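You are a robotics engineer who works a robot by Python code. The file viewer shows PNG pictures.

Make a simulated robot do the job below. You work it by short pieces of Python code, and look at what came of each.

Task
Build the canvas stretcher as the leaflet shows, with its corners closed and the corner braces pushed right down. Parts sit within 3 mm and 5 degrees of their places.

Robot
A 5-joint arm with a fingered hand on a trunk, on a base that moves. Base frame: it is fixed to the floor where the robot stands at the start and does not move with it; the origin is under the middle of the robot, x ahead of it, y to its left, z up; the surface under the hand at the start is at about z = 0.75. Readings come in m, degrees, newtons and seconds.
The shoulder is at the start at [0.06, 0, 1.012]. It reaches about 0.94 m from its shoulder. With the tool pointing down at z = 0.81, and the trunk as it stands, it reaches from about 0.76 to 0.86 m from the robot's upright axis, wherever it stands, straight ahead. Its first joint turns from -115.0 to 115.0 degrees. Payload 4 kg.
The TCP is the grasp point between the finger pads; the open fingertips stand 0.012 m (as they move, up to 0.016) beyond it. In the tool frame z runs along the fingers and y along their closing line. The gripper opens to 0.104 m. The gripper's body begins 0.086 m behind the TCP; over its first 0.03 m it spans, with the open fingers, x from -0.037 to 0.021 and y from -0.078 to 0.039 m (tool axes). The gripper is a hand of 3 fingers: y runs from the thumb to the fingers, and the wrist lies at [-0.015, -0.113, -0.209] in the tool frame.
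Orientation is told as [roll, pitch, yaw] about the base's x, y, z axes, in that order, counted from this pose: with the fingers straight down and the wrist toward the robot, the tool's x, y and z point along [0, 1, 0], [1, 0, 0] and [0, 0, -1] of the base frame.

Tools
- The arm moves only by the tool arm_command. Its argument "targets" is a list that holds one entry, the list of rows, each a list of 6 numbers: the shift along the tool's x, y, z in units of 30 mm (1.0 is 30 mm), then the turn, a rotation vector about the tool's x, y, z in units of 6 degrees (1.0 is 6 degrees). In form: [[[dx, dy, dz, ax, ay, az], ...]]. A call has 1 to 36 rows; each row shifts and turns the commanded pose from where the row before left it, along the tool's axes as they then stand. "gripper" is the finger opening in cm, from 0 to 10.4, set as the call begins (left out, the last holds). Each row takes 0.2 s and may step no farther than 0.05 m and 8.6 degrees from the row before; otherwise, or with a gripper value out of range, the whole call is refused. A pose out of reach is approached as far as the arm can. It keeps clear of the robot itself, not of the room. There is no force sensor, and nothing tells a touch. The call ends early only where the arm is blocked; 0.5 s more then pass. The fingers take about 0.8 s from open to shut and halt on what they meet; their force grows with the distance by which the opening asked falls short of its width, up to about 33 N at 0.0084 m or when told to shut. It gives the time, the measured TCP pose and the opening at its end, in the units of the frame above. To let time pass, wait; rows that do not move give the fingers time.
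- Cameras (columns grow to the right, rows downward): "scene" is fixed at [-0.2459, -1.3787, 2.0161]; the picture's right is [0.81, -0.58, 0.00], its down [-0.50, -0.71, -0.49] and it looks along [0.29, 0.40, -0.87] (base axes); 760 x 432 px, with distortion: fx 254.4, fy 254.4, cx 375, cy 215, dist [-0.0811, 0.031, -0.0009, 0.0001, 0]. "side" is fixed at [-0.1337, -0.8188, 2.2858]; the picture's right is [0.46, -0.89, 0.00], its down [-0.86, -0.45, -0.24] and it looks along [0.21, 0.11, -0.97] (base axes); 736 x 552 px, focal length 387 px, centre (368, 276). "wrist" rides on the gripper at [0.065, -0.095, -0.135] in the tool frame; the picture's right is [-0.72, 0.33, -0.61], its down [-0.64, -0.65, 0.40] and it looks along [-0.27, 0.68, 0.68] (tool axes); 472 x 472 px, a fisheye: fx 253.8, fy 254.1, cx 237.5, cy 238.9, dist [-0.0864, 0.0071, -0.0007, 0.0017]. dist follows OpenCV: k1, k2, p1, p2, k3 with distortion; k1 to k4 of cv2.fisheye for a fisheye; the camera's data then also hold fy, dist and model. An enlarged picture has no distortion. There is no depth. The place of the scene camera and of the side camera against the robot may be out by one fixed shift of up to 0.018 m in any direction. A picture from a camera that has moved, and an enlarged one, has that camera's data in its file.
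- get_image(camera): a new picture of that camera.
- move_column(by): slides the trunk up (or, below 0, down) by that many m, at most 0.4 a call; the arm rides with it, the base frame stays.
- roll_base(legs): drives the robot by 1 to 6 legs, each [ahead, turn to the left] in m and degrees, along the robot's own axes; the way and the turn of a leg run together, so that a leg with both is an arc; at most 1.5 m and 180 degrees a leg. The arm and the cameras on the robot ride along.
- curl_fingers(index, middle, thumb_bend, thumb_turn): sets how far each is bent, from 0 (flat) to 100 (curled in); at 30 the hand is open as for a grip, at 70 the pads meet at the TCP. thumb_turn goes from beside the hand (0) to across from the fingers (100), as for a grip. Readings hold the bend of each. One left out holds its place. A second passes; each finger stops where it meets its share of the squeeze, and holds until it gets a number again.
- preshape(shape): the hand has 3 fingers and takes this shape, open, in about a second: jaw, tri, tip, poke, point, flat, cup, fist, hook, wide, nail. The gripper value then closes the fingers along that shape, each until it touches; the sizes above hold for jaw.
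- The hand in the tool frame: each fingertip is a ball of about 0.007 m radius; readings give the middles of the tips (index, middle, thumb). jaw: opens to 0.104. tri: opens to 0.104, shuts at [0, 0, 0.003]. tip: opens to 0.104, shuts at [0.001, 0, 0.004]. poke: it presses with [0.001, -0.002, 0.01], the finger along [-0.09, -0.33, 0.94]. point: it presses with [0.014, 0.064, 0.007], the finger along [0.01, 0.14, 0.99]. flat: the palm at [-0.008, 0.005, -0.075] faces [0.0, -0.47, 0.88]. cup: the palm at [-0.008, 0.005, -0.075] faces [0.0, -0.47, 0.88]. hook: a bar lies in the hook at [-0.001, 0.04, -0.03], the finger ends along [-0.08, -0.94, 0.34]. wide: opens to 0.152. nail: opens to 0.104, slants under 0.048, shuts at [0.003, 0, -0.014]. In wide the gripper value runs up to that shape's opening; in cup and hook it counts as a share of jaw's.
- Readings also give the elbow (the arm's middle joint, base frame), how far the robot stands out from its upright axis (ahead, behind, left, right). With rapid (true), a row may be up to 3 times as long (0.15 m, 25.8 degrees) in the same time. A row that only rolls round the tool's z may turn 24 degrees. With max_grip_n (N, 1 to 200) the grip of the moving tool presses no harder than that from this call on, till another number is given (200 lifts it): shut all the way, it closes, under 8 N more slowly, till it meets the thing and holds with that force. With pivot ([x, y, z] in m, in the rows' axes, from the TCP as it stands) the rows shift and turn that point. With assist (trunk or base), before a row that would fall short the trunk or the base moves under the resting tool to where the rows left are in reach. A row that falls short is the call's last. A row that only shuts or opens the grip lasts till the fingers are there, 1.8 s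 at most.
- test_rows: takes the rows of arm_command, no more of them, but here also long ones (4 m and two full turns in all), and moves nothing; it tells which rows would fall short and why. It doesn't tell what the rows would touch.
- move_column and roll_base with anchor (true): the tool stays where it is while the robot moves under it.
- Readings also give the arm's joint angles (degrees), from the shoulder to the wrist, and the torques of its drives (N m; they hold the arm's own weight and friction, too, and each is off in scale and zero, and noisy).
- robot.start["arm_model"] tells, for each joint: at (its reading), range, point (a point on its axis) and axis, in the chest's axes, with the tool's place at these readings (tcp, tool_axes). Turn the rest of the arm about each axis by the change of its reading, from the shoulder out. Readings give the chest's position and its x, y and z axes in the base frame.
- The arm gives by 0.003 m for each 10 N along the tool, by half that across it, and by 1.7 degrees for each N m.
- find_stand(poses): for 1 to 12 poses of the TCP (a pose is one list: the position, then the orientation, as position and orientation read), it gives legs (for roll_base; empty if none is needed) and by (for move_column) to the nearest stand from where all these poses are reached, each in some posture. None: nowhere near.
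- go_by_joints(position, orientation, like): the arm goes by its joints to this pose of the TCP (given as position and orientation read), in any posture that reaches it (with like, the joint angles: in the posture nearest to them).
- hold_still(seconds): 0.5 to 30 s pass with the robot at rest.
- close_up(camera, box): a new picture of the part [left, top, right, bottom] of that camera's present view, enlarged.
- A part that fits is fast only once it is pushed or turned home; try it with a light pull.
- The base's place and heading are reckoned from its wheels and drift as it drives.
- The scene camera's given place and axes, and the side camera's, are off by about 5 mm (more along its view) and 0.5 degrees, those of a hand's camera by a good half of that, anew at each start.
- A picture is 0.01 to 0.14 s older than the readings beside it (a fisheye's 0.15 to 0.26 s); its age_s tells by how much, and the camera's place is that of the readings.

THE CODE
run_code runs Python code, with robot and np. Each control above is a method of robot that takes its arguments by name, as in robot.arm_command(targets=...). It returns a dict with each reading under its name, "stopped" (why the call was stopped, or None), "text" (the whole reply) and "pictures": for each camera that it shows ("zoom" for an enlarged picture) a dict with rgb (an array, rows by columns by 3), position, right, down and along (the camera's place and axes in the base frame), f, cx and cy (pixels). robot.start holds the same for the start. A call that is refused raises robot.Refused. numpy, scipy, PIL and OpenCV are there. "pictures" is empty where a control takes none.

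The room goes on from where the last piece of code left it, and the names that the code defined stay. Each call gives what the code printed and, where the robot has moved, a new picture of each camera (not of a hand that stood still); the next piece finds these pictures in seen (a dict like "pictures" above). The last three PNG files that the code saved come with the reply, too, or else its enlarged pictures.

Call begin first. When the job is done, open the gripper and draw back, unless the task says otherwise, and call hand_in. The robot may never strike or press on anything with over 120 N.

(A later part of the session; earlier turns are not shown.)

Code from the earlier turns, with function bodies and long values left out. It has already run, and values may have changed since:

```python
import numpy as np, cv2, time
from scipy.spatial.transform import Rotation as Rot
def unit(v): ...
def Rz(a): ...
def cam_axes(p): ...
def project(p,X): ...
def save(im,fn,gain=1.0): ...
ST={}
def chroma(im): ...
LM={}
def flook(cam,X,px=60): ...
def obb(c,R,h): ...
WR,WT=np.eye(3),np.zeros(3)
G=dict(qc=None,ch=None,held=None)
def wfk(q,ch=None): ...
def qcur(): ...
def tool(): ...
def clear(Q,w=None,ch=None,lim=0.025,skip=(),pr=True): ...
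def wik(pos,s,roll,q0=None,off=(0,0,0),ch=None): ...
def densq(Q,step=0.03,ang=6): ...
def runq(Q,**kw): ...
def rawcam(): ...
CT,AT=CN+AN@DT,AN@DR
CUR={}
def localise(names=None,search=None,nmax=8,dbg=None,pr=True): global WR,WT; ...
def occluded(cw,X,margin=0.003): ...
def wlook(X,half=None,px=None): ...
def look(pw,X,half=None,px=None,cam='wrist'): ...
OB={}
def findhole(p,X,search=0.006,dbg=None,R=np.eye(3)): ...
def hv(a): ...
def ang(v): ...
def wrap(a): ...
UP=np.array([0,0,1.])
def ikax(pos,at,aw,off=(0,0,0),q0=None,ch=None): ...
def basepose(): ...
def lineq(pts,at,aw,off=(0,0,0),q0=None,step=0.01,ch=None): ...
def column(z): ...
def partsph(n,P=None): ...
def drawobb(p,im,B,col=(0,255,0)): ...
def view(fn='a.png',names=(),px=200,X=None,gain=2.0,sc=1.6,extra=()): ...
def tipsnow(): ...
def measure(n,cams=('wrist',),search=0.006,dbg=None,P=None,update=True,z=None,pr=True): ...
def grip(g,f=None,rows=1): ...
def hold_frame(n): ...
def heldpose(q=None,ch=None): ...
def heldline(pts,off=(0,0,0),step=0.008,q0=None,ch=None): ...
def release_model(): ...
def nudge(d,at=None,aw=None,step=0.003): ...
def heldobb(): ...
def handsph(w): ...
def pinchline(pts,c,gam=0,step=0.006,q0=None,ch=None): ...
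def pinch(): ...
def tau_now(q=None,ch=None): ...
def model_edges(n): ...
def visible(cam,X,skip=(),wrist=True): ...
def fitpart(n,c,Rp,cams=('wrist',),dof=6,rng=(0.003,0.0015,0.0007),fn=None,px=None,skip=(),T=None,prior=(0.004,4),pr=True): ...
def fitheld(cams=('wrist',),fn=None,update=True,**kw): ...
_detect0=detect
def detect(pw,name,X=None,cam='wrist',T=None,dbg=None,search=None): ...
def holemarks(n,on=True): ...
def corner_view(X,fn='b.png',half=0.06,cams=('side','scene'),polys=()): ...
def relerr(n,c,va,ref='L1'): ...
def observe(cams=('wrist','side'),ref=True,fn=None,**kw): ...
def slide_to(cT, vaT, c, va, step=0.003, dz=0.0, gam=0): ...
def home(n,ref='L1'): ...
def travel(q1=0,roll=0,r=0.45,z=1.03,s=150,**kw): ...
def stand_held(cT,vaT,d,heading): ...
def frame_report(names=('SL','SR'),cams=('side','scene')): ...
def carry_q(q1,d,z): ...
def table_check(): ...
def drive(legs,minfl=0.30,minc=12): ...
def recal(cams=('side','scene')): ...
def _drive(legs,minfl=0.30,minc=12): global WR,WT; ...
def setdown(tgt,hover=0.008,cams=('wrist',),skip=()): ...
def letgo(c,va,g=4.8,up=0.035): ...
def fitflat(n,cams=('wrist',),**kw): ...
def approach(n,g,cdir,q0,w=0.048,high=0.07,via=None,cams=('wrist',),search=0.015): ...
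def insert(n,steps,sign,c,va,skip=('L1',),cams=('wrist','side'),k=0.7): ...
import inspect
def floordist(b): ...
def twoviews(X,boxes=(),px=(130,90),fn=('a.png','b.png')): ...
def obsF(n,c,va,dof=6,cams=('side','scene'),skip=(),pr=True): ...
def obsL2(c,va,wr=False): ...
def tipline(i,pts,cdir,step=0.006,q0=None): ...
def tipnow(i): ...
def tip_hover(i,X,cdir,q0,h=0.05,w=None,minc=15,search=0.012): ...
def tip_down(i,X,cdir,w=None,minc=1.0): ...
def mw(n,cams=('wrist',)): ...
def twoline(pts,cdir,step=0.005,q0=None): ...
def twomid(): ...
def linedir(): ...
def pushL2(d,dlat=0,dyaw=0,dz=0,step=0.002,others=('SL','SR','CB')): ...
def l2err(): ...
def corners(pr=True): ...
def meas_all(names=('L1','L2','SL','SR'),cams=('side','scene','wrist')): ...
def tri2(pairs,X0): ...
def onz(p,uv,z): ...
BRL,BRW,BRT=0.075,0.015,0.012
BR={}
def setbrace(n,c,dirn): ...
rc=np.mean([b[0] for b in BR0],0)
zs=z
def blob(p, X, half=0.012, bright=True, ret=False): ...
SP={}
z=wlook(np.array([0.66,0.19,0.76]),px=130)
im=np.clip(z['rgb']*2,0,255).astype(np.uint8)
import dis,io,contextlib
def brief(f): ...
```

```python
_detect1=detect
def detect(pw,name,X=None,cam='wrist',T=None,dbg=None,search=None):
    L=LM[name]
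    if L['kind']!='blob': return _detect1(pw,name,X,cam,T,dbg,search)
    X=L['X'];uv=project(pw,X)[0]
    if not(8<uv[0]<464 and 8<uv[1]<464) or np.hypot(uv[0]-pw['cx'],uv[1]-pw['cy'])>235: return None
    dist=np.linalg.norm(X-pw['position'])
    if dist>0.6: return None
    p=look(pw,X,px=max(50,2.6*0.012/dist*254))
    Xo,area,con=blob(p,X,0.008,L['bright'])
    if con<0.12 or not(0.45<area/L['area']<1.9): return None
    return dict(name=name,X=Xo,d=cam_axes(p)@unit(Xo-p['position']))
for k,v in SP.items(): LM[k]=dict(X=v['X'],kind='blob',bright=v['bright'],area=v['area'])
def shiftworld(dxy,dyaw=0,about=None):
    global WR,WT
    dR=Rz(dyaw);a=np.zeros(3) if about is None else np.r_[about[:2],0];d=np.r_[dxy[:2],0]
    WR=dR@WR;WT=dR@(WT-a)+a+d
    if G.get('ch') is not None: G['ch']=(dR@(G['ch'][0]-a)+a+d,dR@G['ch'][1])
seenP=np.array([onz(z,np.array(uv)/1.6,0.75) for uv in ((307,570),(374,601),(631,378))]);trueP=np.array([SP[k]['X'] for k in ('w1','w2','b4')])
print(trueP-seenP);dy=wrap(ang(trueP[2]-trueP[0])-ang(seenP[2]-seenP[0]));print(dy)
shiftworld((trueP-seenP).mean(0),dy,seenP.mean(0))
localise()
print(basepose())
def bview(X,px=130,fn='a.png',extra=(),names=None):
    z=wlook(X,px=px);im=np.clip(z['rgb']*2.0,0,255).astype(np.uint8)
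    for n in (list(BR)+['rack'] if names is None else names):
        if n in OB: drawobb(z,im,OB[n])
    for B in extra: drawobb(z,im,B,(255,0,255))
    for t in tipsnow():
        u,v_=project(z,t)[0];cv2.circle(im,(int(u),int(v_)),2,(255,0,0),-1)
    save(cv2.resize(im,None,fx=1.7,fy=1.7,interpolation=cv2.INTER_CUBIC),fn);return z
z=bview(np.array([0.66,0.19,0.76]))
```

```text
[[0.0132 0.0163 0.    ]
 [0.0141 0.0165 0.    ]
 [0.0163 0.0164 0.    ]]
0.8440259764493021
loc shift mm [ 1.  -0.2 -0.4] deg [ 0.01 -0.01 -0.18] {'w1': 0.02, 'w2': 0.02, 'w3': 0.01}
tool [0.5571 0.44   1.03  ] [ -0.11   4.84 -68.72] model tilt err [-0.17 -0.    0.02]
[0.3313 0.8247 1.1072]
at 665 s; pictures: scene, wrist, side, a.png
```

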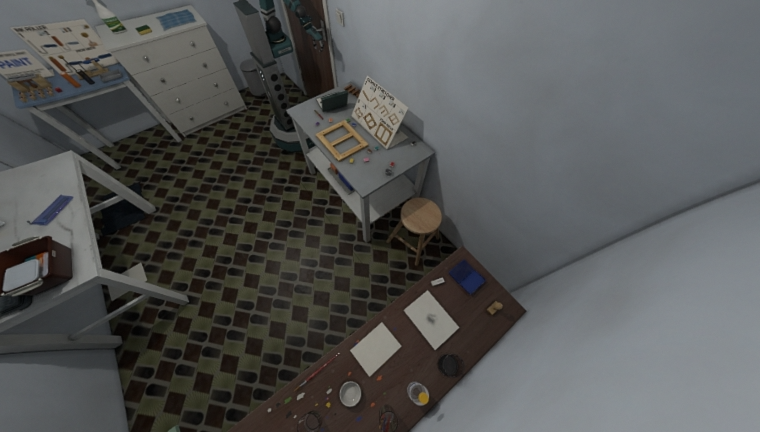

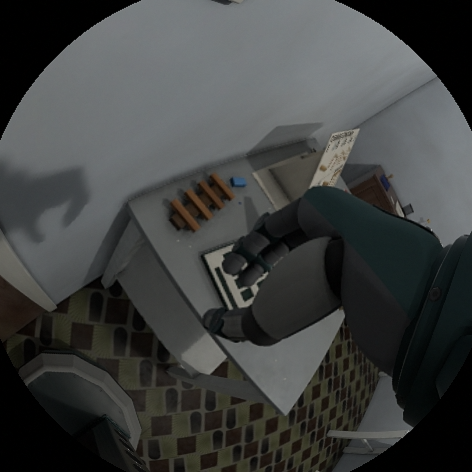

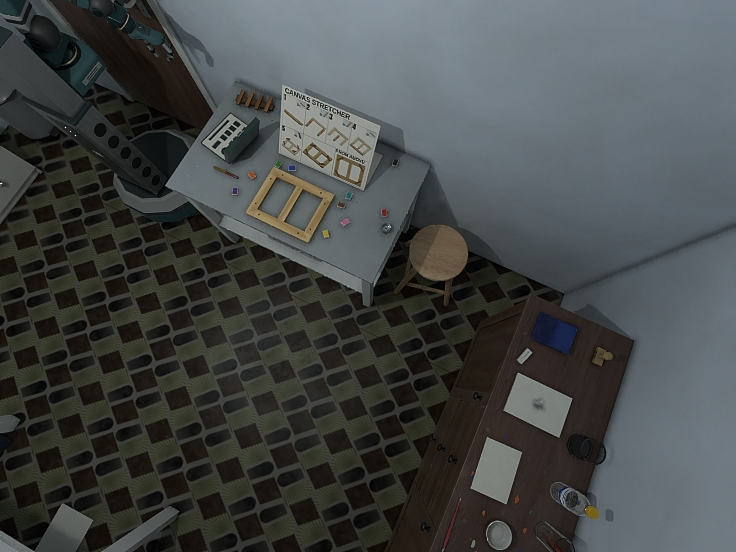

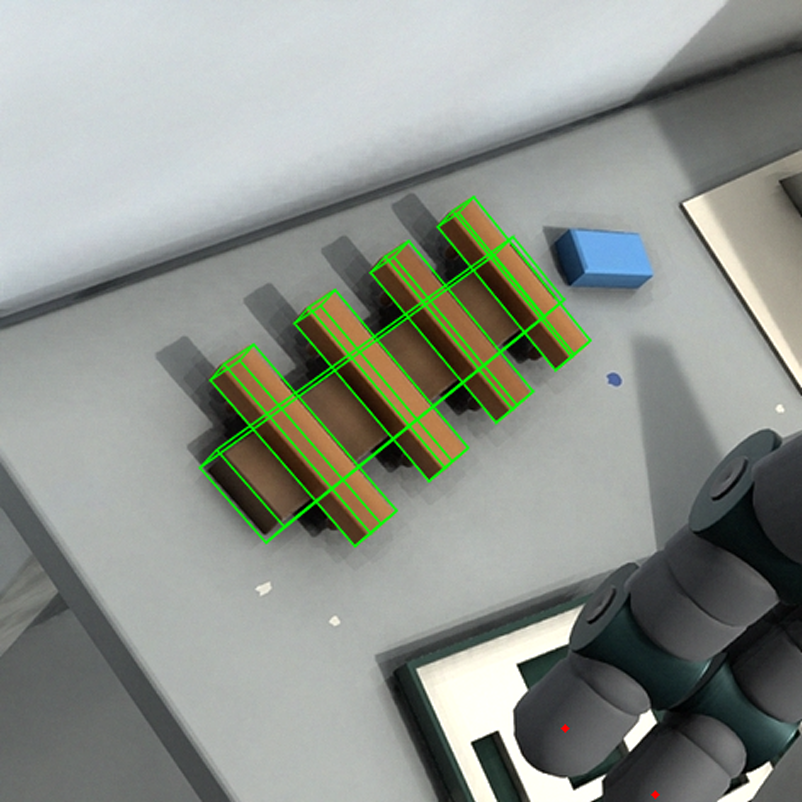

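```python
E=[onz(z,np.array(uv)/1.7,0.761) for uv in ((575,229),(640,232),(653,273),(590,274))];print(E)
ec=np.mean(E,0);OB['eraser']=obb(np.r_[ec[:2],0.756],Rz(ang(E[1]-E[0])),[0.022,0.012,0.007])
X=onz(z,np.array((780,408))/1.7,0.75);o=blob(wlook(X,px=50),X,0.007,True);print(o);LM['w4']=dict(X=o[0],kind='blob',bright=True,area=o[1])
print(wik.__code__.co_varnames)
for s in (90,100,110):
  for zz in (0.82,0.84):
    q,ok=wik(np.array([0.625,0.27,zz]),s,0);p,R=wfk(q);print(s,zz,q,ok,'cam',p+R@CT);clear([q],w=0.031,lim=0.06)
save(np.zeros((8,8,3),np.uint8),'a.png')
```

```text
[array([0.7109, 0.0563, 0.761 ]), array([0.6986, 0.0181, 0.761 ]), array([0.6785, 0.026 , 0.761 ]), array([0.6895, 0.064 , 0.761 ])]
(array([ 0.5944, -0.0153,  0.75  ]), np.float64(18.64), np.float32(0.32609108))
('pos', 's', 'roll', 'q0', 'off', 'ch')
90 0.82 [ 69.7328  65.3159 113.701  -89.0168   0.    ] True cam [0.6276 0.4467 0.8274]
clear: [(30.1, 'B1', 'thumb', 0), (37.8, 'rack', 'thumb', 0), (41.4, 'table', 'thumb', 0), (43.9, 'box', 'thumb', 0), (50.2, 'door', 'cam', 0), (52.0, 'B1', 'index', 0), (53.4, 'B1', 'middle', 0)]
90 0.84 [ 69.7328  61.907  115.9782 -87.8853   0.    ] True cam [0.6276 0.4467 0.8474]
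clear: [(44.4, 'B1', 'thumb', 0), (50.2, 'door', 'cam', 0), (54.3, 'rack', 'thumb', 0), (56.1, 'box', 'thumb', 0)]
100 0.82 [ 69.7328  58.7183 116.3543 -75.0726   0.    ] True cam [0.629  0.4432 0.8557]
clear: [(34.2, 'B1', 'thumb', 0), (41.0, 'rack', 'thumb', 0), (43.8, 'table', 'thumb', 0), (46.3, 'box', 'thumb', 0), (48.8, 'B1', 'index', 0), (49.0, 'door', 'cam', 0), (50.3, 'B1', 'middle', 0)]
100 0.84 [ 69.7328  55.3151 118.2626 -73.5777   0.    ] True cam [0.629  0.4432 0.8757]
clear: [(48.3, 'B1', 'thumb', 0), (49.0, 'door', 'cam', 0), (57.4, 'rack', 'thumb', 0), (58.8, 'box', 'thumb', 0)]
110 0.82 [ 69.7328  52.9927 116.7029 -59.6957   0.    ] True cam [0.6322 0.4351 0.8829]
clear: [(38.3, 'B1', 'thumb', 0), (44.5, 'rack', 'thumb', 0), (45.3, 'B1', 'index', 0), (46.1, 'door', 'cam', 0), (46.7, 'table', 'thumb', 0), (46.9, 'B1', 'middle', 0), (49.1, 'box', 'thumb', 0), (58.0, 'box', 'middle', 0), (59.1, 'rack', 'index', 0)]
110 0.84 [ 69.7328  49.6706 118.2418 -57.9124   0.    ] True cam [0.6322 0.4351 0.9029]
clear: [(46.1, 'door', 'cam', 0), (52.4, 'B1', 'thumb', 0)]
at 665 s; pictures: a.png
```

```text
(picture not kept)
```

```python
q,ok=wik(np.array([0.615,0.275,0.825]),96,-28);p,R=wfk(q);print(q,ok,p+R@CT)
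qa,ok=wik(np.array([0.60,0.30,0.90]),105,-20)
Q=densq([qcur(),qa,q],step=0.015,ang=5);L=clear(Q,w=0.031,lim=0.06);assert L[0][0]>22
runq(Q);localise()
z=bview(BR['B1'][0],px=130)
z1=wlook(BR['B1'][0]+hv(10.4)*-0.027+UP*-0.004,px=60);z2=wlook(BR['B1'][0]+hv(10.4)*0.027+UP*-0.004,px=60)
gam=lambda im,k=0.5:(255*np.clip(im/255.*1.3,0,1)**k).astype(np.uint8)
save(np.hstack([gam(z1['rgb']),gam(z2['rgb'])]),'b.png')
```

```text
[ 68.6868  59.7144 117.8269 -81.5413 -28.    ] True [0.6098 0.4516 0.8174]
clear: [(42.3, 'box', 'thumb', 27), (46.4, 'B1', 'thumb', 27), (50.2, 'table', 'thumb', 27), (51.4, 'B1', 'index', 27), (58.2, 'rack', 'thumb', 27)]
loc shift mm [-0.6 -1.5 -1.6] deg [-0.   -0.04  0.05] {'w1': 0.03, 'w2': 0.03, 'b4': 0.12, 'w4': 0.12}
tool [0.6158 0.2742 0.8252] [-37.27 -39.91 -38.42] model tilt err [-0.11 -0.22  0.03]
at 671 s; pictures: scene, wrist, side, a.png, b.png
```

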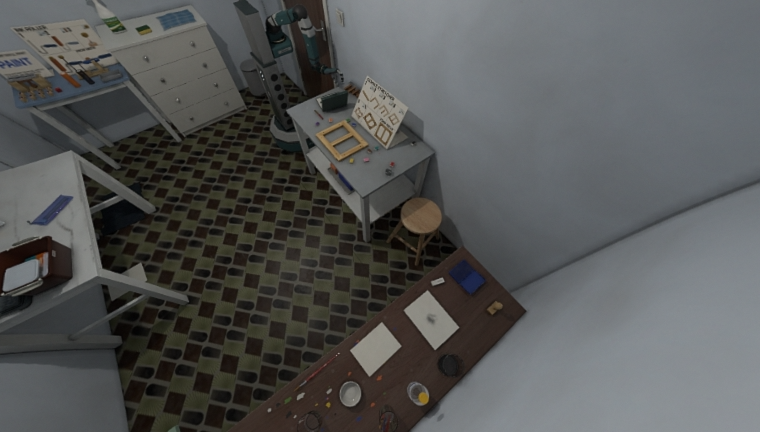

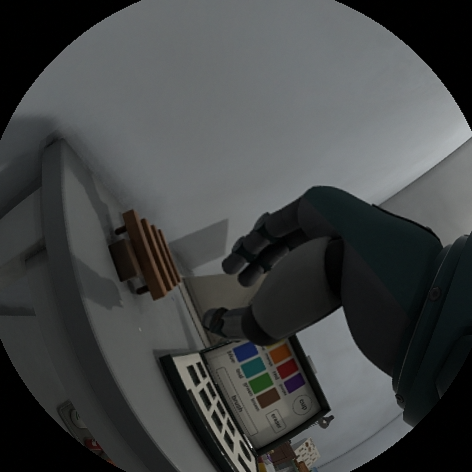

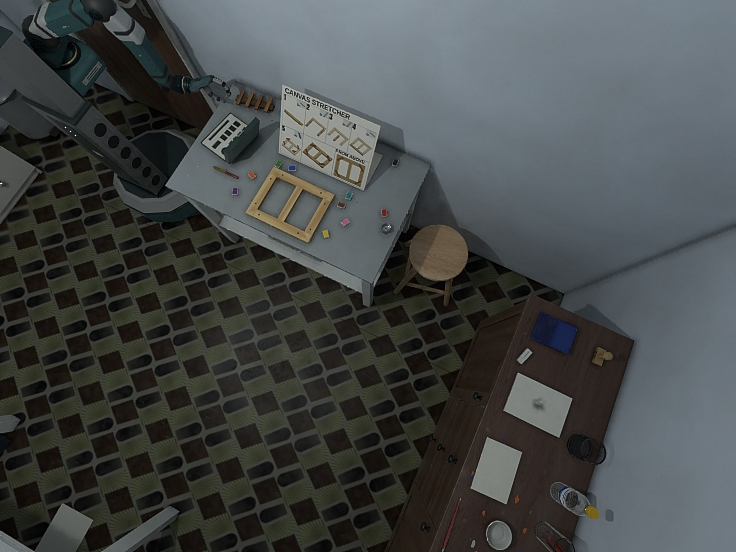

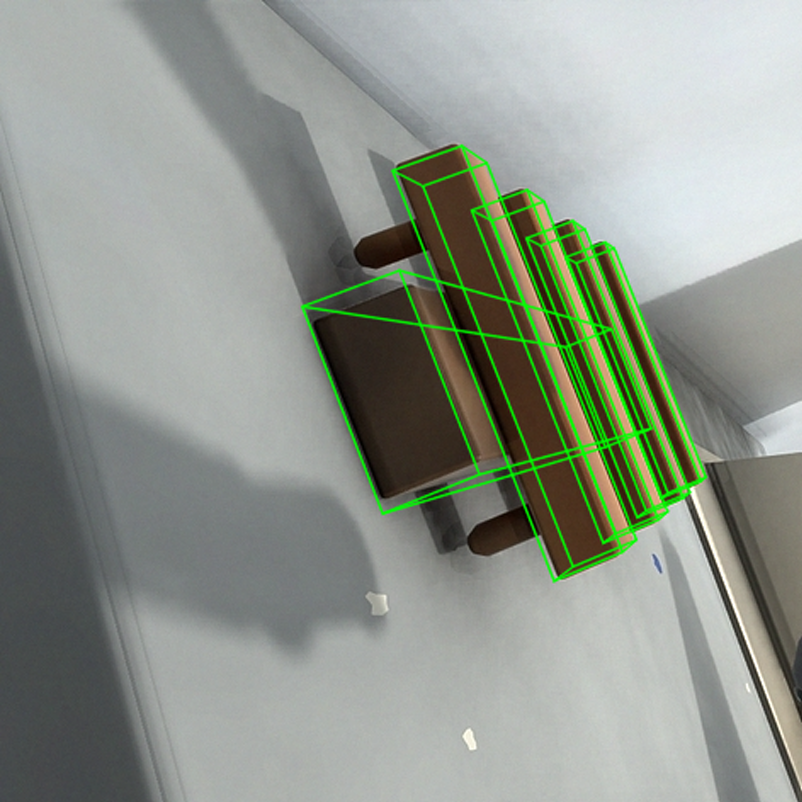

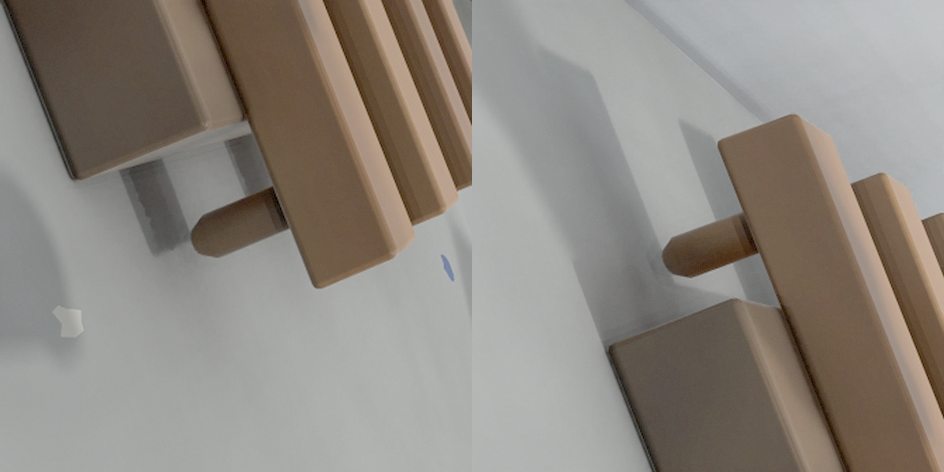

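```python
def planewarp(p,O,ex,ey,hx,hy,res=0.0001):
    nx,ny=int(hx/res),int(hy/res);gx,gy=np.meshgrid(np.arange(-nx,nx+1)*res,np.arange(ny,-ny-1,-1)*res)
    P=O+gx.reshape(-1,1)*ex+gy.reshape(-1,1)*ey;uv=project(p,P).reshape(2*ny+1,2*nx+1,2).astype(np.float32)
    return cv2.remap(p['rgb'],uv[...,0],uv[...,1],cv2.INTER_CUBIC)
c,a_=BR['B1']
cf,Rf,T=fitpart('B1',c,Rz(a_),('wrist','side','scene'),dof=6,fn='c.png');print(cf,ang(Rf[:,0]))
zz=wlook(cf,px=110);ex=-Rf[:,0]
def grid(im,res=0.0001):
    im=gam(im).copy();h,w=im.shape[:2]
    for k in range(-8,9):
        x=w//2+int(k*0.005/res);y=h//2+int(k*0.005/res)
        cv2.line(im,(x,0),(x,6 if k else 20),(255,0,0),1);cv2.line(im,(0,y),(6 if k else 20,y),(255,0,0),1)
    return im
A=grid(planewarp(zz,cf,ex,UP,0.045,0.02));B=grid(planewarp(zz,cf+Rf[:,1]*BRW/2,ex,UP,0.045,0.02))
save(np.vstack([A,B]),'a.png')
```

```text
fit B1 [0.6705 0.2531 0.7655] va 100.59 pitch(u down) 0.01 roll(v up) 4.07 n 463 inl 0.94
[0.6705 0.2531 0.7655] 10.588981260054611
at 671 s; pictures: a.png
```

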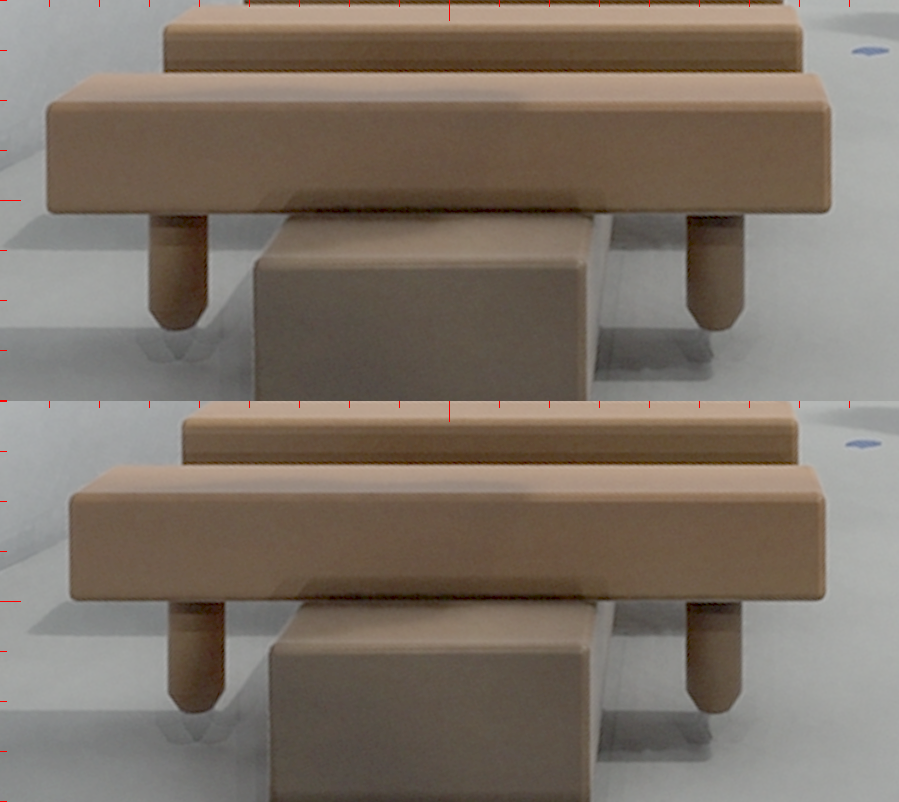

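```python
BRL,BRW,BRT=0.0754,0.015,0.0107;PEGL=0.0125;PEGS=0.0538;RZ=0.7655
for n in list(BR): setbrace(n,np.r_[BR[n][0][:2],RZ],BR[n][1])
c1,R1,T=fitpart('B1',BR['B1'][0],Rz(10.5),('wrist','side','scene'),dof=6)
OB['rack']=obb(np.r_[rc[:2],0.7577],Rz(10.4),[0.015,0.090,0.0078])
print(ST['fingertips'])
JAW=np.array([-0.001,0,0.0035])
UT=unit(np.array([0.026,0.02,-1.0]))     # world up in the tool frame: thumb and middle finger a little lower
def jline(pts,step=0.006,q0=None): return lineq([np.array(p,float) for p in pts],UT,UP,off=JAW,step=step,q0=q0)
def jawnow(): p,R=tool();return p+R@JAW
g=BR['B1'][0]+UP*0.009
qh,ok=ikax(g+UP*0.05,UT,UP,off=JAW,q0=np.array([66,40,80,20,0.]));p,R=wfk(qh);print(qh,ok,'c',ang(R[:,1]),tau_now(qh))
qa,ok=wik(np.array([0.62,0.30,0.90]),115,-15)
Q=densq([qcur(),qa,qh],step=0.015,ang=5);L=clear(Q,w=0.031,lim=0.06)
save(np.zeros((8,8,3),np.uint8),'a.png')
```

```text
fit B1 [0.6708 0.2529 0.766 ] va 100.76 pitch(u down) -0.10 roll(v up) 0.06 n 518 inl 0.99
[[0.0061, 0.0217, 0.0039], [-0.0108, 0.0232, 0.0042], [-0.0003, -0.0229, 0.0043]]
[66.5744 48.5391 95.2145 -1.9274  2.4074] True c -67.33511545969863 -1.4890570787446265
clear: [(26.4, 'door', 'cam', 12), (42.1, 'box', 'thumb', 0), (42.8, 'B1', 'thumb', 17), (43.6, 'B1', 'index', 17), (43.7, 'B2', 'middle', 17), (44.7, 'B1', 'middle', 17), (44.7, 'B2', 'index', 17), (50.3, 'table', 'thumb', 0), (51.1, 'rack', 'thumb', 17), (52.6, 'rack', 'index', 17), (52.7, 'rack', 'middle', 17)]
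at 671 s; pictures: a.png
```

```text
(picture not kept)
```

```python
runq(Q);localise()
def fitB(n,cams=('wrist',),dof=3,**kw):
    c,a_=BR[n];c,Rp,T=fitpart(n,c,Rz(a_),cams,dof=dof,**kw);return c,Rp
for n in ('B1','B2','B3','B4'):
    c,Rp=fitB(n,('wrist','side','scene'),6)
    c,Rp=fitB(n,('wrist',),6)
    c,Rp=fitB(n,('wrist',),3);setbrace(n,c,ang(Rp[:,0]))
print(ST['fingertips'],tipsnow())
z=bview(BR['B1'][0],px=150)
```

```text
loc shift mm [-0.1 -0.2 -0.9] deg [ 0.01 -0.01  0.05] {'w1': 0.02, 'w2': 0.02}
tool [0.6707 0.2519 0.8268] [  1.44  -1.32 -67.23] model tilt err [-0.18 -0.02  0.09]
fit B1 [0.6709 0.2532 0.7657] va 100.99 pitch(u down) -0.05 roll(v up) -0.12 n 452 inl 0.89
fit B1 [0.6718 0.2563 0.7713] va 103.98 pitch(u down) -5.51 roll(v up) -1.19 n 146 inl 0.84
fit B1 [0.6708 0.2532 0.7655] va 101.09 pitch(u down) 0.00 roll(v up) 0.00 n 141 inl 0.67
fit B2 [0.6793 0.2086 0.7655] va 100.61 pitch(u down) -0.11 roll(v up) -1.84 n 475 inl 0.93
fit B2 [0.6787 0.2112 0.7691] va 100.00 pitch(u down) 0.64 roll(v up) -2.80 n 128 inl 0.97
fit B2 [0.6792 0.209  0.7655] va 100.84 pitch(u down) 0.00 roll(v up) 0.00 n 131 inl 0.56
fit B3 [0.6876 0.1646 0.7659] va 100.66 pitch(u down) 0.05 roll(v up) 1.19 n 411 inl 0.96
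fit B3 [0.688  0.1626 0.7644] va 100.82 pitch(u down) 0.05 roll(v up) -4.61 n 62 inl 0.97
fit B3 [0.6877 0.1641 0.7655] va 100.89 pitch(u down) 0.00 roll(v up) 0.00 n 62 inl 0.71
fit B4 [0.6959 0.1202 0.7657] va 100.53 pitch(u down) 0.31 roll(v up) 0.51 n 317 inl 0.95
fit B4 [0.6972 0.1132 0.7604] va 100.76 pitch(u down) -0.06 roll(v up) -4.25 n 62 inl 1.00
fit B4 [0.696  0.1202 0.7655] va 100.49 pitch(u down) 0.00 roll(v up) 0.00 n 63 inl 0.78
[[0.0061, 0.0217, 0.0039], [-0.0108, 0.0232, 0.0042], [-0.0003, -0.0229, 0.0043]] [[0.6849 0.2342 0.8235]
 [0.6699 0.2263 0.8228]
 [0.6617 0.2729 0.8219]]
at 676 s; pictures: scene, wrist, side, a.png
```

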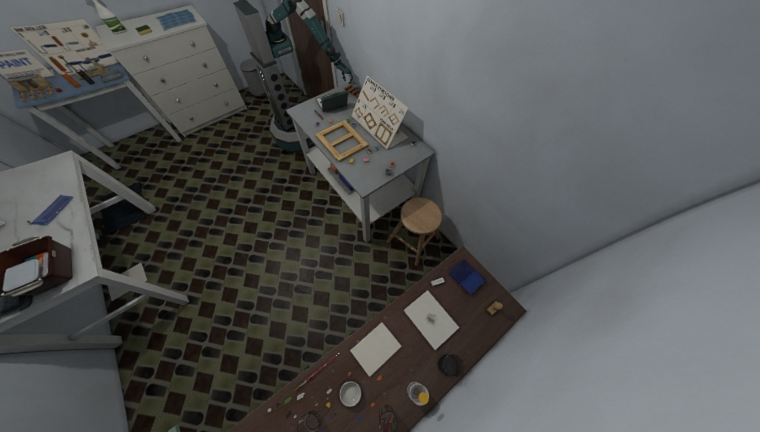

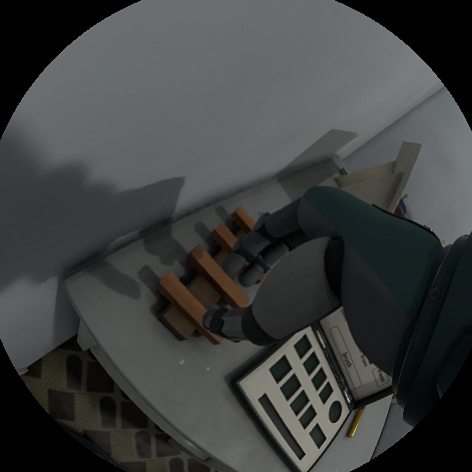

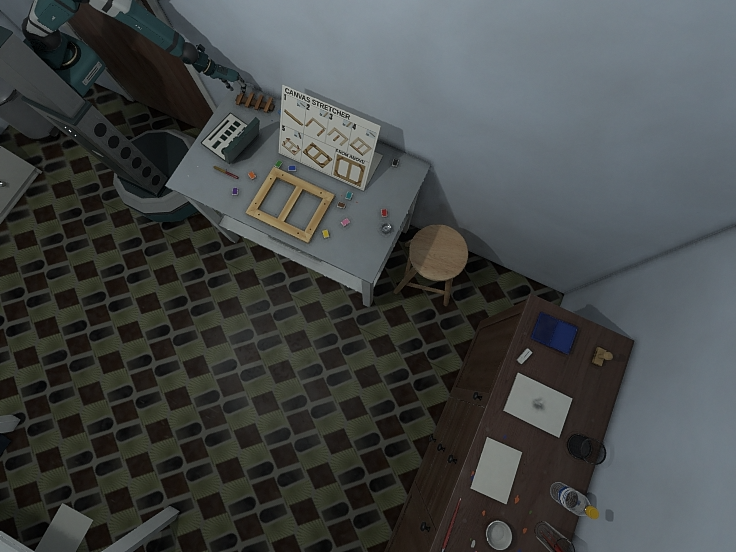

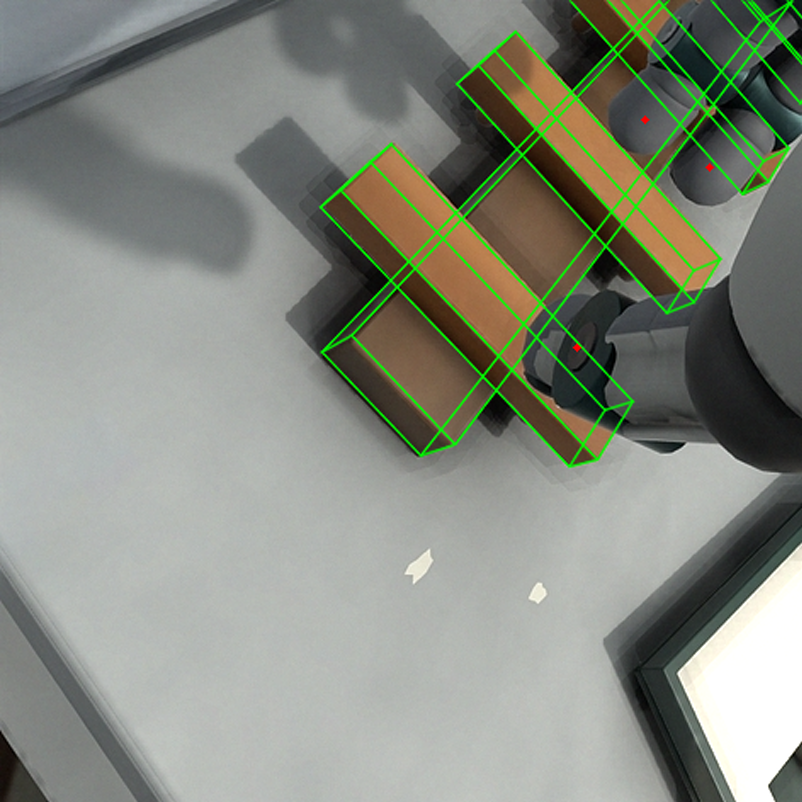

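```python
setbrace('B1',[0.6708,0.2530,RZ],10.75);setbrace('B2',[0.6793,0.2087,RZ],10.6);setbrace('B3',[0.6876,0.1644,RZ],10.6);setbrace('B4',[0.6959,0.1202,RZ],10.6)
for BRW in (0.0138,0.0144,0.015):
    for BRT in (0.0101,0.0107):
        print(BRW,BRT)
        for n in ('B1','B2'):
            c,a_=BR[n];c,Rp,T=fitpart(n,c+UP*(0.0107-BRT)/2,Rz(a_),('wrist',),dof=6)
BRW,BRT=0.0144,0.0104
c,Rp,T=fitpart('B1',BR['B1'][0],Rz(10.75),('wrist',),dof=6,fn='a.png')
zz=wlook(BR['B1'][0],px=110)
top=planewarp(zz,BR['B1'][0]+UP*0.0107,hv(10.75),hv(100.75),0.045,0.018)
pa=flook('side',BR['B1'][0],50)
top2=planewarp(pa,BR['B1'][0]+UP*0.0107,hv(10.75),hv(100.75),0.045,0.018)
save(np.vstack([grid(top),grid(top2)]),'b.png')
```

```text
0.0138 0.0101
fit B1 [0.6735 0.2637 0.7839] va 108.76 pitch(u down) -14.24 roll(v up) -1.99 n 143 inl 0.77
fit B2 [0.6768 0.2221 0.7834] va 99.51 pitch(u down) 1.24 roll(v up) -3.29 n 119 inl 0.96
0.0138 0.0107
fit B1 [0.6729 0.2628 0.7826] va 107.07 pitch(u down) -11.18 roll(v up) -3.31 n 142 inl 0.80
fit B2 [0.6772 0.2194 0.7798] va 99.24 pitch(u down) 1.62 roll(v up) -4.91 n 119 inl 0.97
0.0144 0.0101
fit B1 [0.6731 0.2611 0.7795] va 107.14 pitch(u down) -11.25 roll(v up) -1.09 n 141 inl 0.82
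fit B2 [0.6776 0.2184 0.7785] va 100.27 pitch(u down) 0.25 roll(v up) -2.09 n 123 inl 0.94
0.0144 0.0107
fit B1 [0.6728 0.2595 0.7766] va 106.36 pitch(u down) -9.92 roll(v up) -2.33 n 143 inl 0.81
fit B2 [0.6781 0.2152 0.7742] va 100.13 pitch(u down) 0.49 roll(v up) -3.72 n 125 inl 0.94
0.015 0.0101
fit B1 [0.672  0.2577 0.7738] va 105.12 pitch(u down) -7.57 roll(v up) 0.03 n 145 inl 0.80
fit B2 [0.6782 0.2145 0.7735] va 100.17 pitch(u down) 0.45 roll(v up) -1.29 n 125 inl 0.96
0.015 0.0107
fit B1 [0.6718 0.2564 0.7714] va 104.00 pitch(u down) -5.49 roll(v up) -1.34 n 147 inl 0.80
fit B2 [0.6786 0.2116 0.7696] va 99.93 pitch(u down) 0.75 roll(v up) -2.64 n 128 inl 0.95
fit B1 [0.673  0.2603 0.778 ] va 106.62 pitch(u down) -10.36 roll(v up) -1.80 n 141 inl 0.80
at 676 s; pictures: a.png, b.png
```

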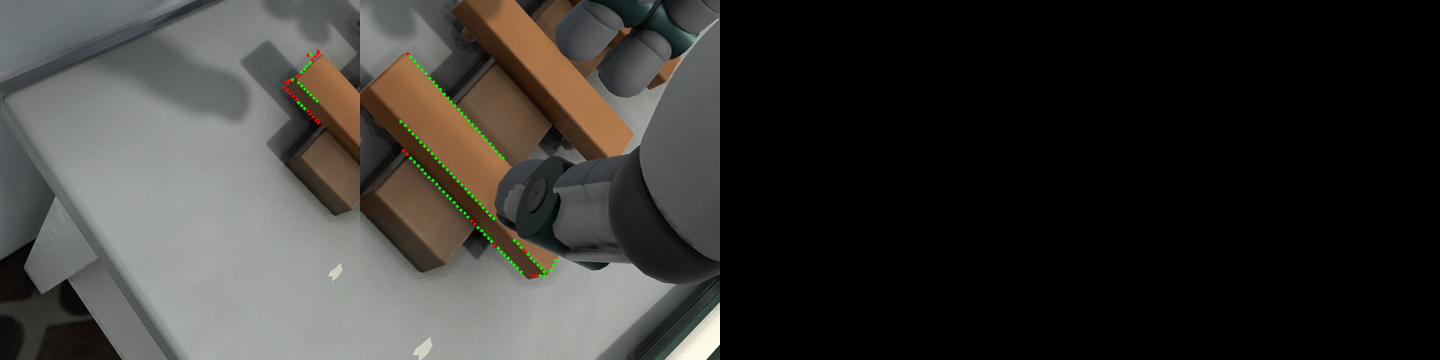

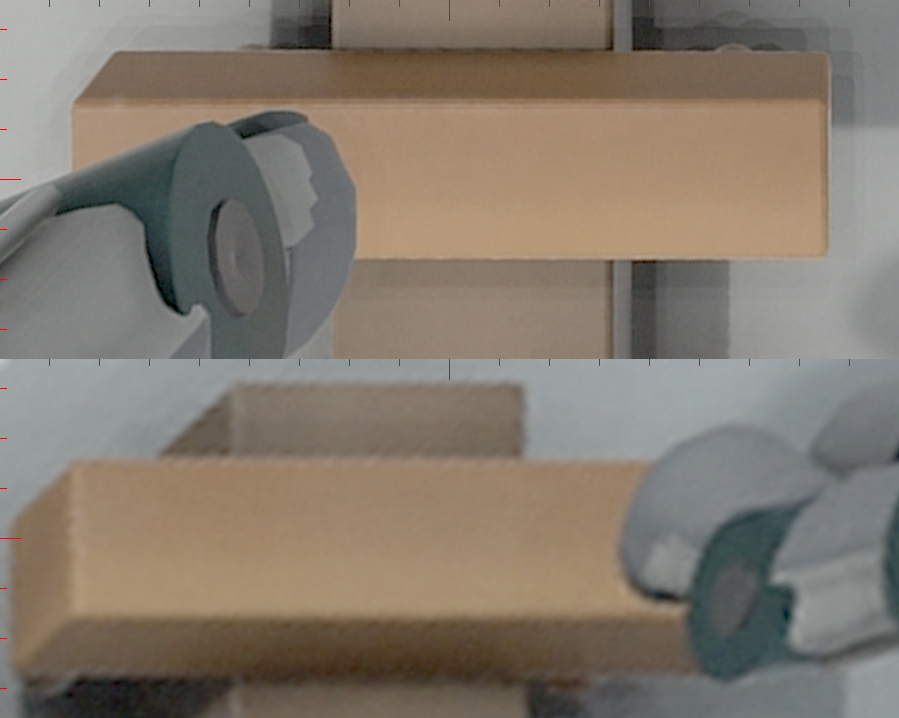

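```python
BRW,BRT,BRL=0.0157,0.0107,0.0755
for n in ('B1','B2'):
    c,Rp=fitB(n,('wrist',),6)
for n in BR:
    c,Rp=fitB(n,('wrist','side','scene'),6)
    c,Rp=fitB(n,('wrist','side','scene'),3);setbrace(n,c,ang(Rp[:,0]))
grip(3.2)
g=BR['B1'][0]+UP*0.009
Q=jline([g+UP*0.02,g+UP*0.004],step=0.005);L=clear(Q,w=0.032,lim=0.03)
assert L[0][0]>0
runq(Q);localise();c,Rp=fitB('B1',('wrist',),3)
def tiprel(c,Rp):
    T_=(tipsnow()-c)@Rp*1000;print('tips in brace frame (along, across, up):',np.round(T_,1).tolist());return T_
tiprel(c,Rp)
z=bview(BR['B1'][0],px=150)
```

```text
fit B1 [0.671  0.2533 0.7663] va 101.45 pitch(u down) -0.67 roll(v up) -0.35 n 143 inl 0.90
fit B2 [0.6795 0.2068 0.7634] va 100.25 pitch(u down) 0.35 roll(v up) -1.85 n 133 inl 0.94
fit B1 [0.6709 0.2531 0.7659] va 101.08 pitch(u down) -0.03 roll(v up) -0.30 n 456 inl 0.96
fit B1 [0.6709 0.253  0.7655] va 100.89 pitch(u down) 0.00 roll(v up) 0.00 n 458 inl 0.94
fit B2 [0.6792 0.2088 0.7657] va 100.60 pitch(u down) -0.07 roll(v up) -1.05 n 477 inl 0.96
fit B2 [0.6792 0.2088 0.7655] va 100.58 pitch(u down) 0.00 roll(v up) 0.00 n 480 inl 0.95
fit B3 [0.6875 0.1644 0.7658] va 100.89 pitch(u down) 0.49 roll(v up) -1.11 n 416 inl 0.94
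fit B3 [0.6875 0.1646 0.7655] va 100.57 pitch(u down) 0.00 roll(v up) 0.00 n 415 inl 0.94
fit B4 [0.6959 0.1202 0.7655] va 100.66 pitch(u down) 0.34 roll(v up) -0.53 n 321 inl 0.96
fit B4 [0.6959 0.1203 0.7655] va 100.65 pitch(u down) 0.00 roll(v up) 0.00 n 322 inl 0.95
grip 0.0327 [[0.0058, 0.0226, 0.0044], [-0.0108, 0.0232, 0.0042], [-0.0006, -0.0238, 0.0037]] [58.0, 58.0, 57.0, 100.0]
clear: [(4.1, 'B2', 'middle', 10), (5.2, 'rack', 'thumb', 10), (6.5, 'B1', 'index', 10), (6.6, 'rack', 'index', 10), (6.7, 'rack', 'middle', 10), (8.0, 'B1', 'thumb', 10), (8.9, 'B2', 'index', 10), (10.0, 'B1', 'middle', 10), (20.5, 'table', 'thumb', 10), (22.1, 'table', 'index', 10), (22.2, 'table', 'middle', 10)]
loc shift mm [-0.6  1.3 -0.8] deg [ 0.01 -0.01  0.09] {'w1': 0.01, 'w2': 0.01}
tool [0.6713 0.2535 0.7824] [  1.47  -1.22 -67.15] model tilt err [-0.08 -0.01 -0.06]
fit B1 [0.671  0.253  0.7655] va 100.70 pitch(u down) 0.00 roll(v up) 0.00 n 101 inl 0.79
tips in brace frame (along, across, up): [[10.9, -20.6, 13.1], [-5.2, -24.7, 12.9], [-5.1, 23.4, 12.7]]
at 679 s; pictures: scene, wrist, side, a.png
```

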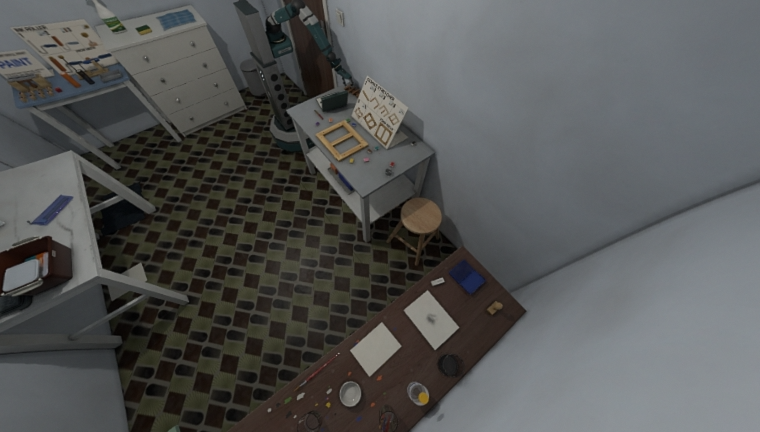

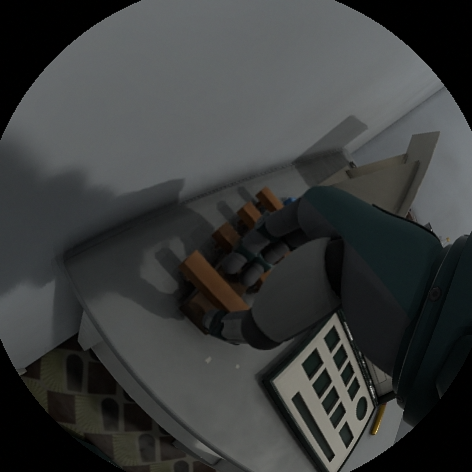

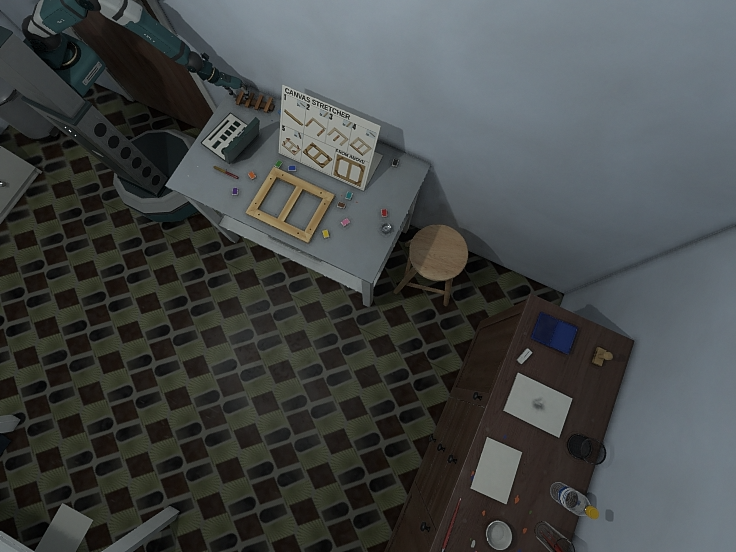

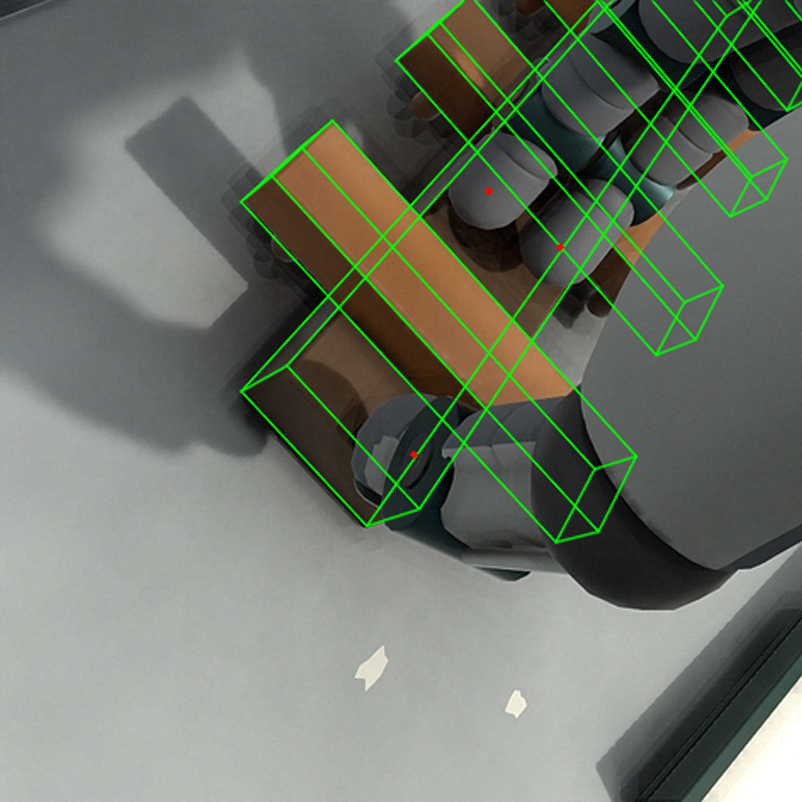

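```python
grip(2.5)
nudge(np.array([0,0,-0.0045]));localise(pr=False);c,Rp=fitB('B1',('wrist',),3);T_=tiprel(c,Rp)
if T_[:,2].mean()>8.9:
    nudge(np.array([0,0,(8.4-T_[:,2].mean())/1000]));localise(pr=False);T_=tiprel(c,Rp)
grip(0,8)
localise(pr=False);p,R=tool()
a_=ang(R[:,1])+90
c,Rp,T=fitpart('B1',BR['B1'][0],Rz(a_),('wrist','side','scene'),dof=6,rng=(0.004,0.0015,0.0007));tiprel(c,Rp);print('hand c+90',a_)
z=bview(c,px=150,names=['B2','rack'],extra=[obb(c+Rp[:,2]*BRT/2,Rp,[BRL/2,BRW/2,BRT/2])])
```

```text
grip 0.0263 [[0.0057, 0.0193, 0.0042], [-0.0108, 0.0194, 0.0042], [0.0001, -0.0193, 0.0027]] [61.0, 61.0, 60.0, 100.0]
fit B1 [0.671  0.2528 0.7655] va 100.47 pitch(u down) 0.00 roll(v up) 0.00 n 96 inl 0.84
tips in brace frame (along, across, up): [[11.2, -17.3, 9.6], [-5.9, -20.7, 8.9], [-3.5, 19.4, 9.8]]
tips in brace frame (along, across, up): [[11.2, -17.3, 9.6], [-6.0, -20.8, 8.9], [-3.6, 19.4, 9.8]]
grip 0.0149 [[0.0062, 0.013, 0.0038], [-0.0101, 0.0114, 0.0039], [0.0003, -0.0152, 0.0032]] [66.0, 66.0, 64.0, 100.0]
fit B1 [0.6703 0.2537 0.766 ] va 108.46 pitch(u down) 0.69 roll(v up) 1.16 n 247 inl 0.93
tips in brace frame (along, across, up): [[7.9, -13.0, 9.3], [-9.7, -13.1, 9.2], [-0.5, 12.9, 9.2]]
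hand c+90 22.69835172538285
at 684 s; pictures: scene, wrist, side, a.png
```

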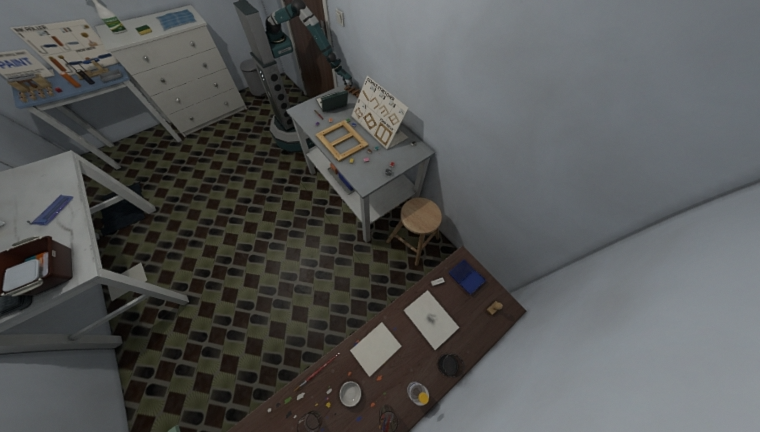

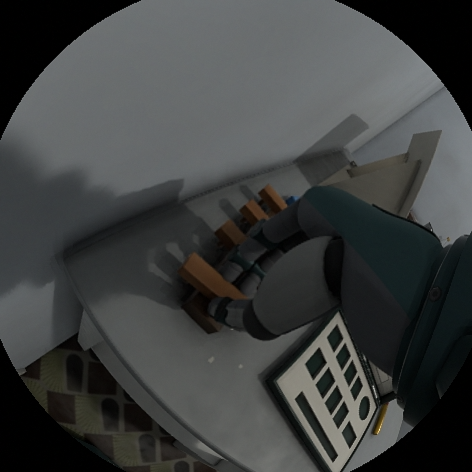

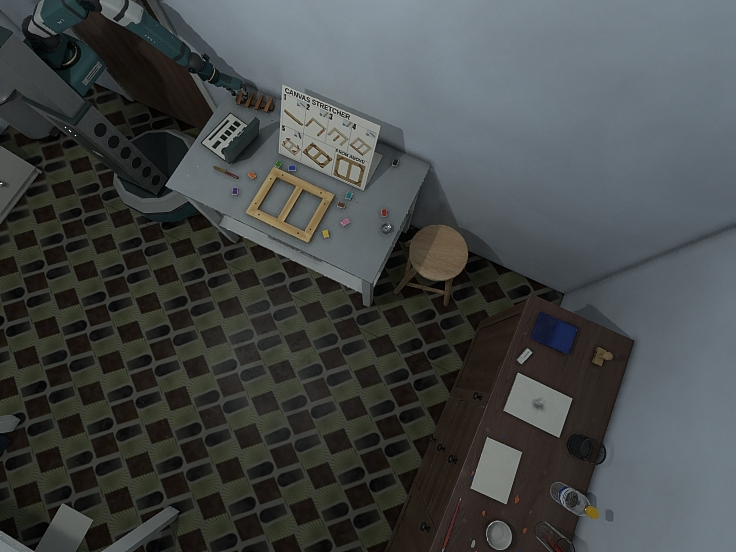

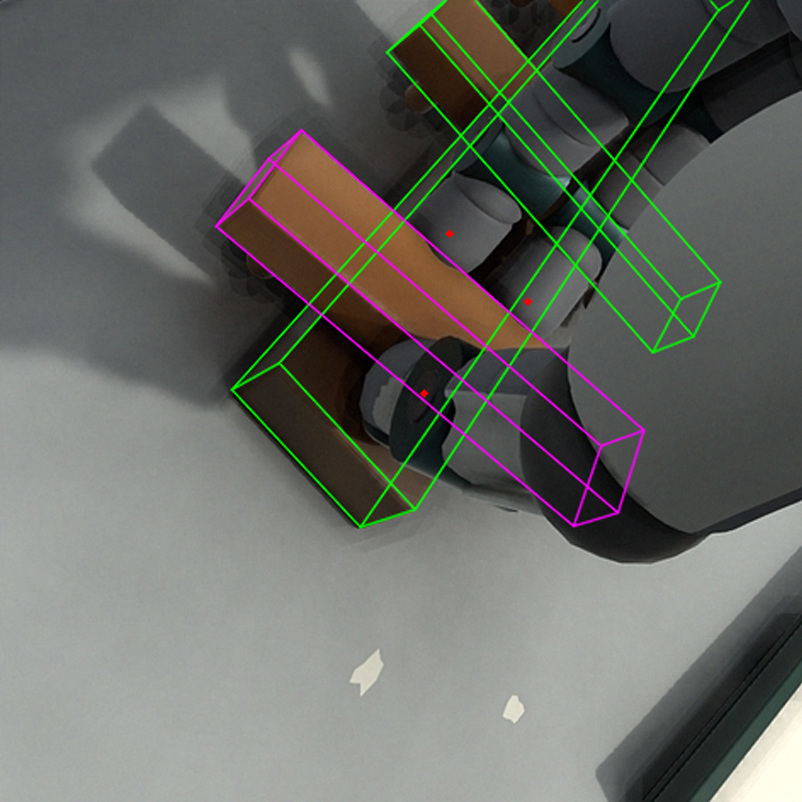

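```python
def hold_brace(n,c,Rp):
    p,R=CUR['p'],CUR['R'];G['hp']=R.T@(c-p);G['hR']=R.T@Rp;G['hn']=n
    S=[[x,0,BRT/2,0.0085] for x in np.linspace(-0.031,0.031,9)]+[[s*PEGS/2,0,-zz,0.003] for s in (-1,1) for zz in (0.003,0.0095)]
    S=np.array(S);G['held']=np.c_[(c+S[:,:3]@Rp.T-p)@R,S[:,3]];OB.pop(n,None);BR.pop(n,None)
def bobb(c,Rp): return obb(c+Rp[:,2]*BRT/2,Rp,[BRL/2,BRW/2,BRT/2])
def seeheld(cams=('wrist','side','scene'),loc=True,**kw):
    if loc: localise(pr=False,nmax=6)
    c,Rp=CUR['p']+CUR['R']@G['hp'],CUR['R']@G['hR']
    c2,R2,T=fitpart(G['hn'],c,Rp,cams,dof=6,**kw)
    print('   change in hand: mm',np.round((c2-c)@Rp*1000,2),'deg',np.round(np.degrees(Rot.from_matrix(Rp.T@R2).as_rotvec()),2))
    return c2,R2
hold_brace('B1',c,Rp)
runq(jline([jawnow()+UP*0.008,jawnow()+UP*0.03],step=0.004))
c,Rp=seeheld();tiprel(c,Rp);print(ST['gripper_width'])
z=bview(c,px=150,names=['B2','rack'],extra=[bobb(c,Rp)])
p=flook('side',c,50);im=np.clip(p['rgb']*1.6,0,255).astype(np.uint8);drawobb(p,im,bobb(c,Rp),(255,0,255));save(im,'b.png')
```

```text
fit B1 [0.6699 0.254  0.7955] va 107.80 pitch(u down) 1.59 roll(v up) 0.97 n 253 inl 0.92
   change in hand: mm [-0.26 -0.06  0.02] deg [-0.21  0.99 -0.76]
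tips in brace frame (along, across, up): [[8.2, -12.9, 9.4], [-9.4, -13.2, 9.0], [-0.6, 13.0, 9.3]]
0.0144
at 687 s; pictures: scene, wrist, side, a.png, b.png
```

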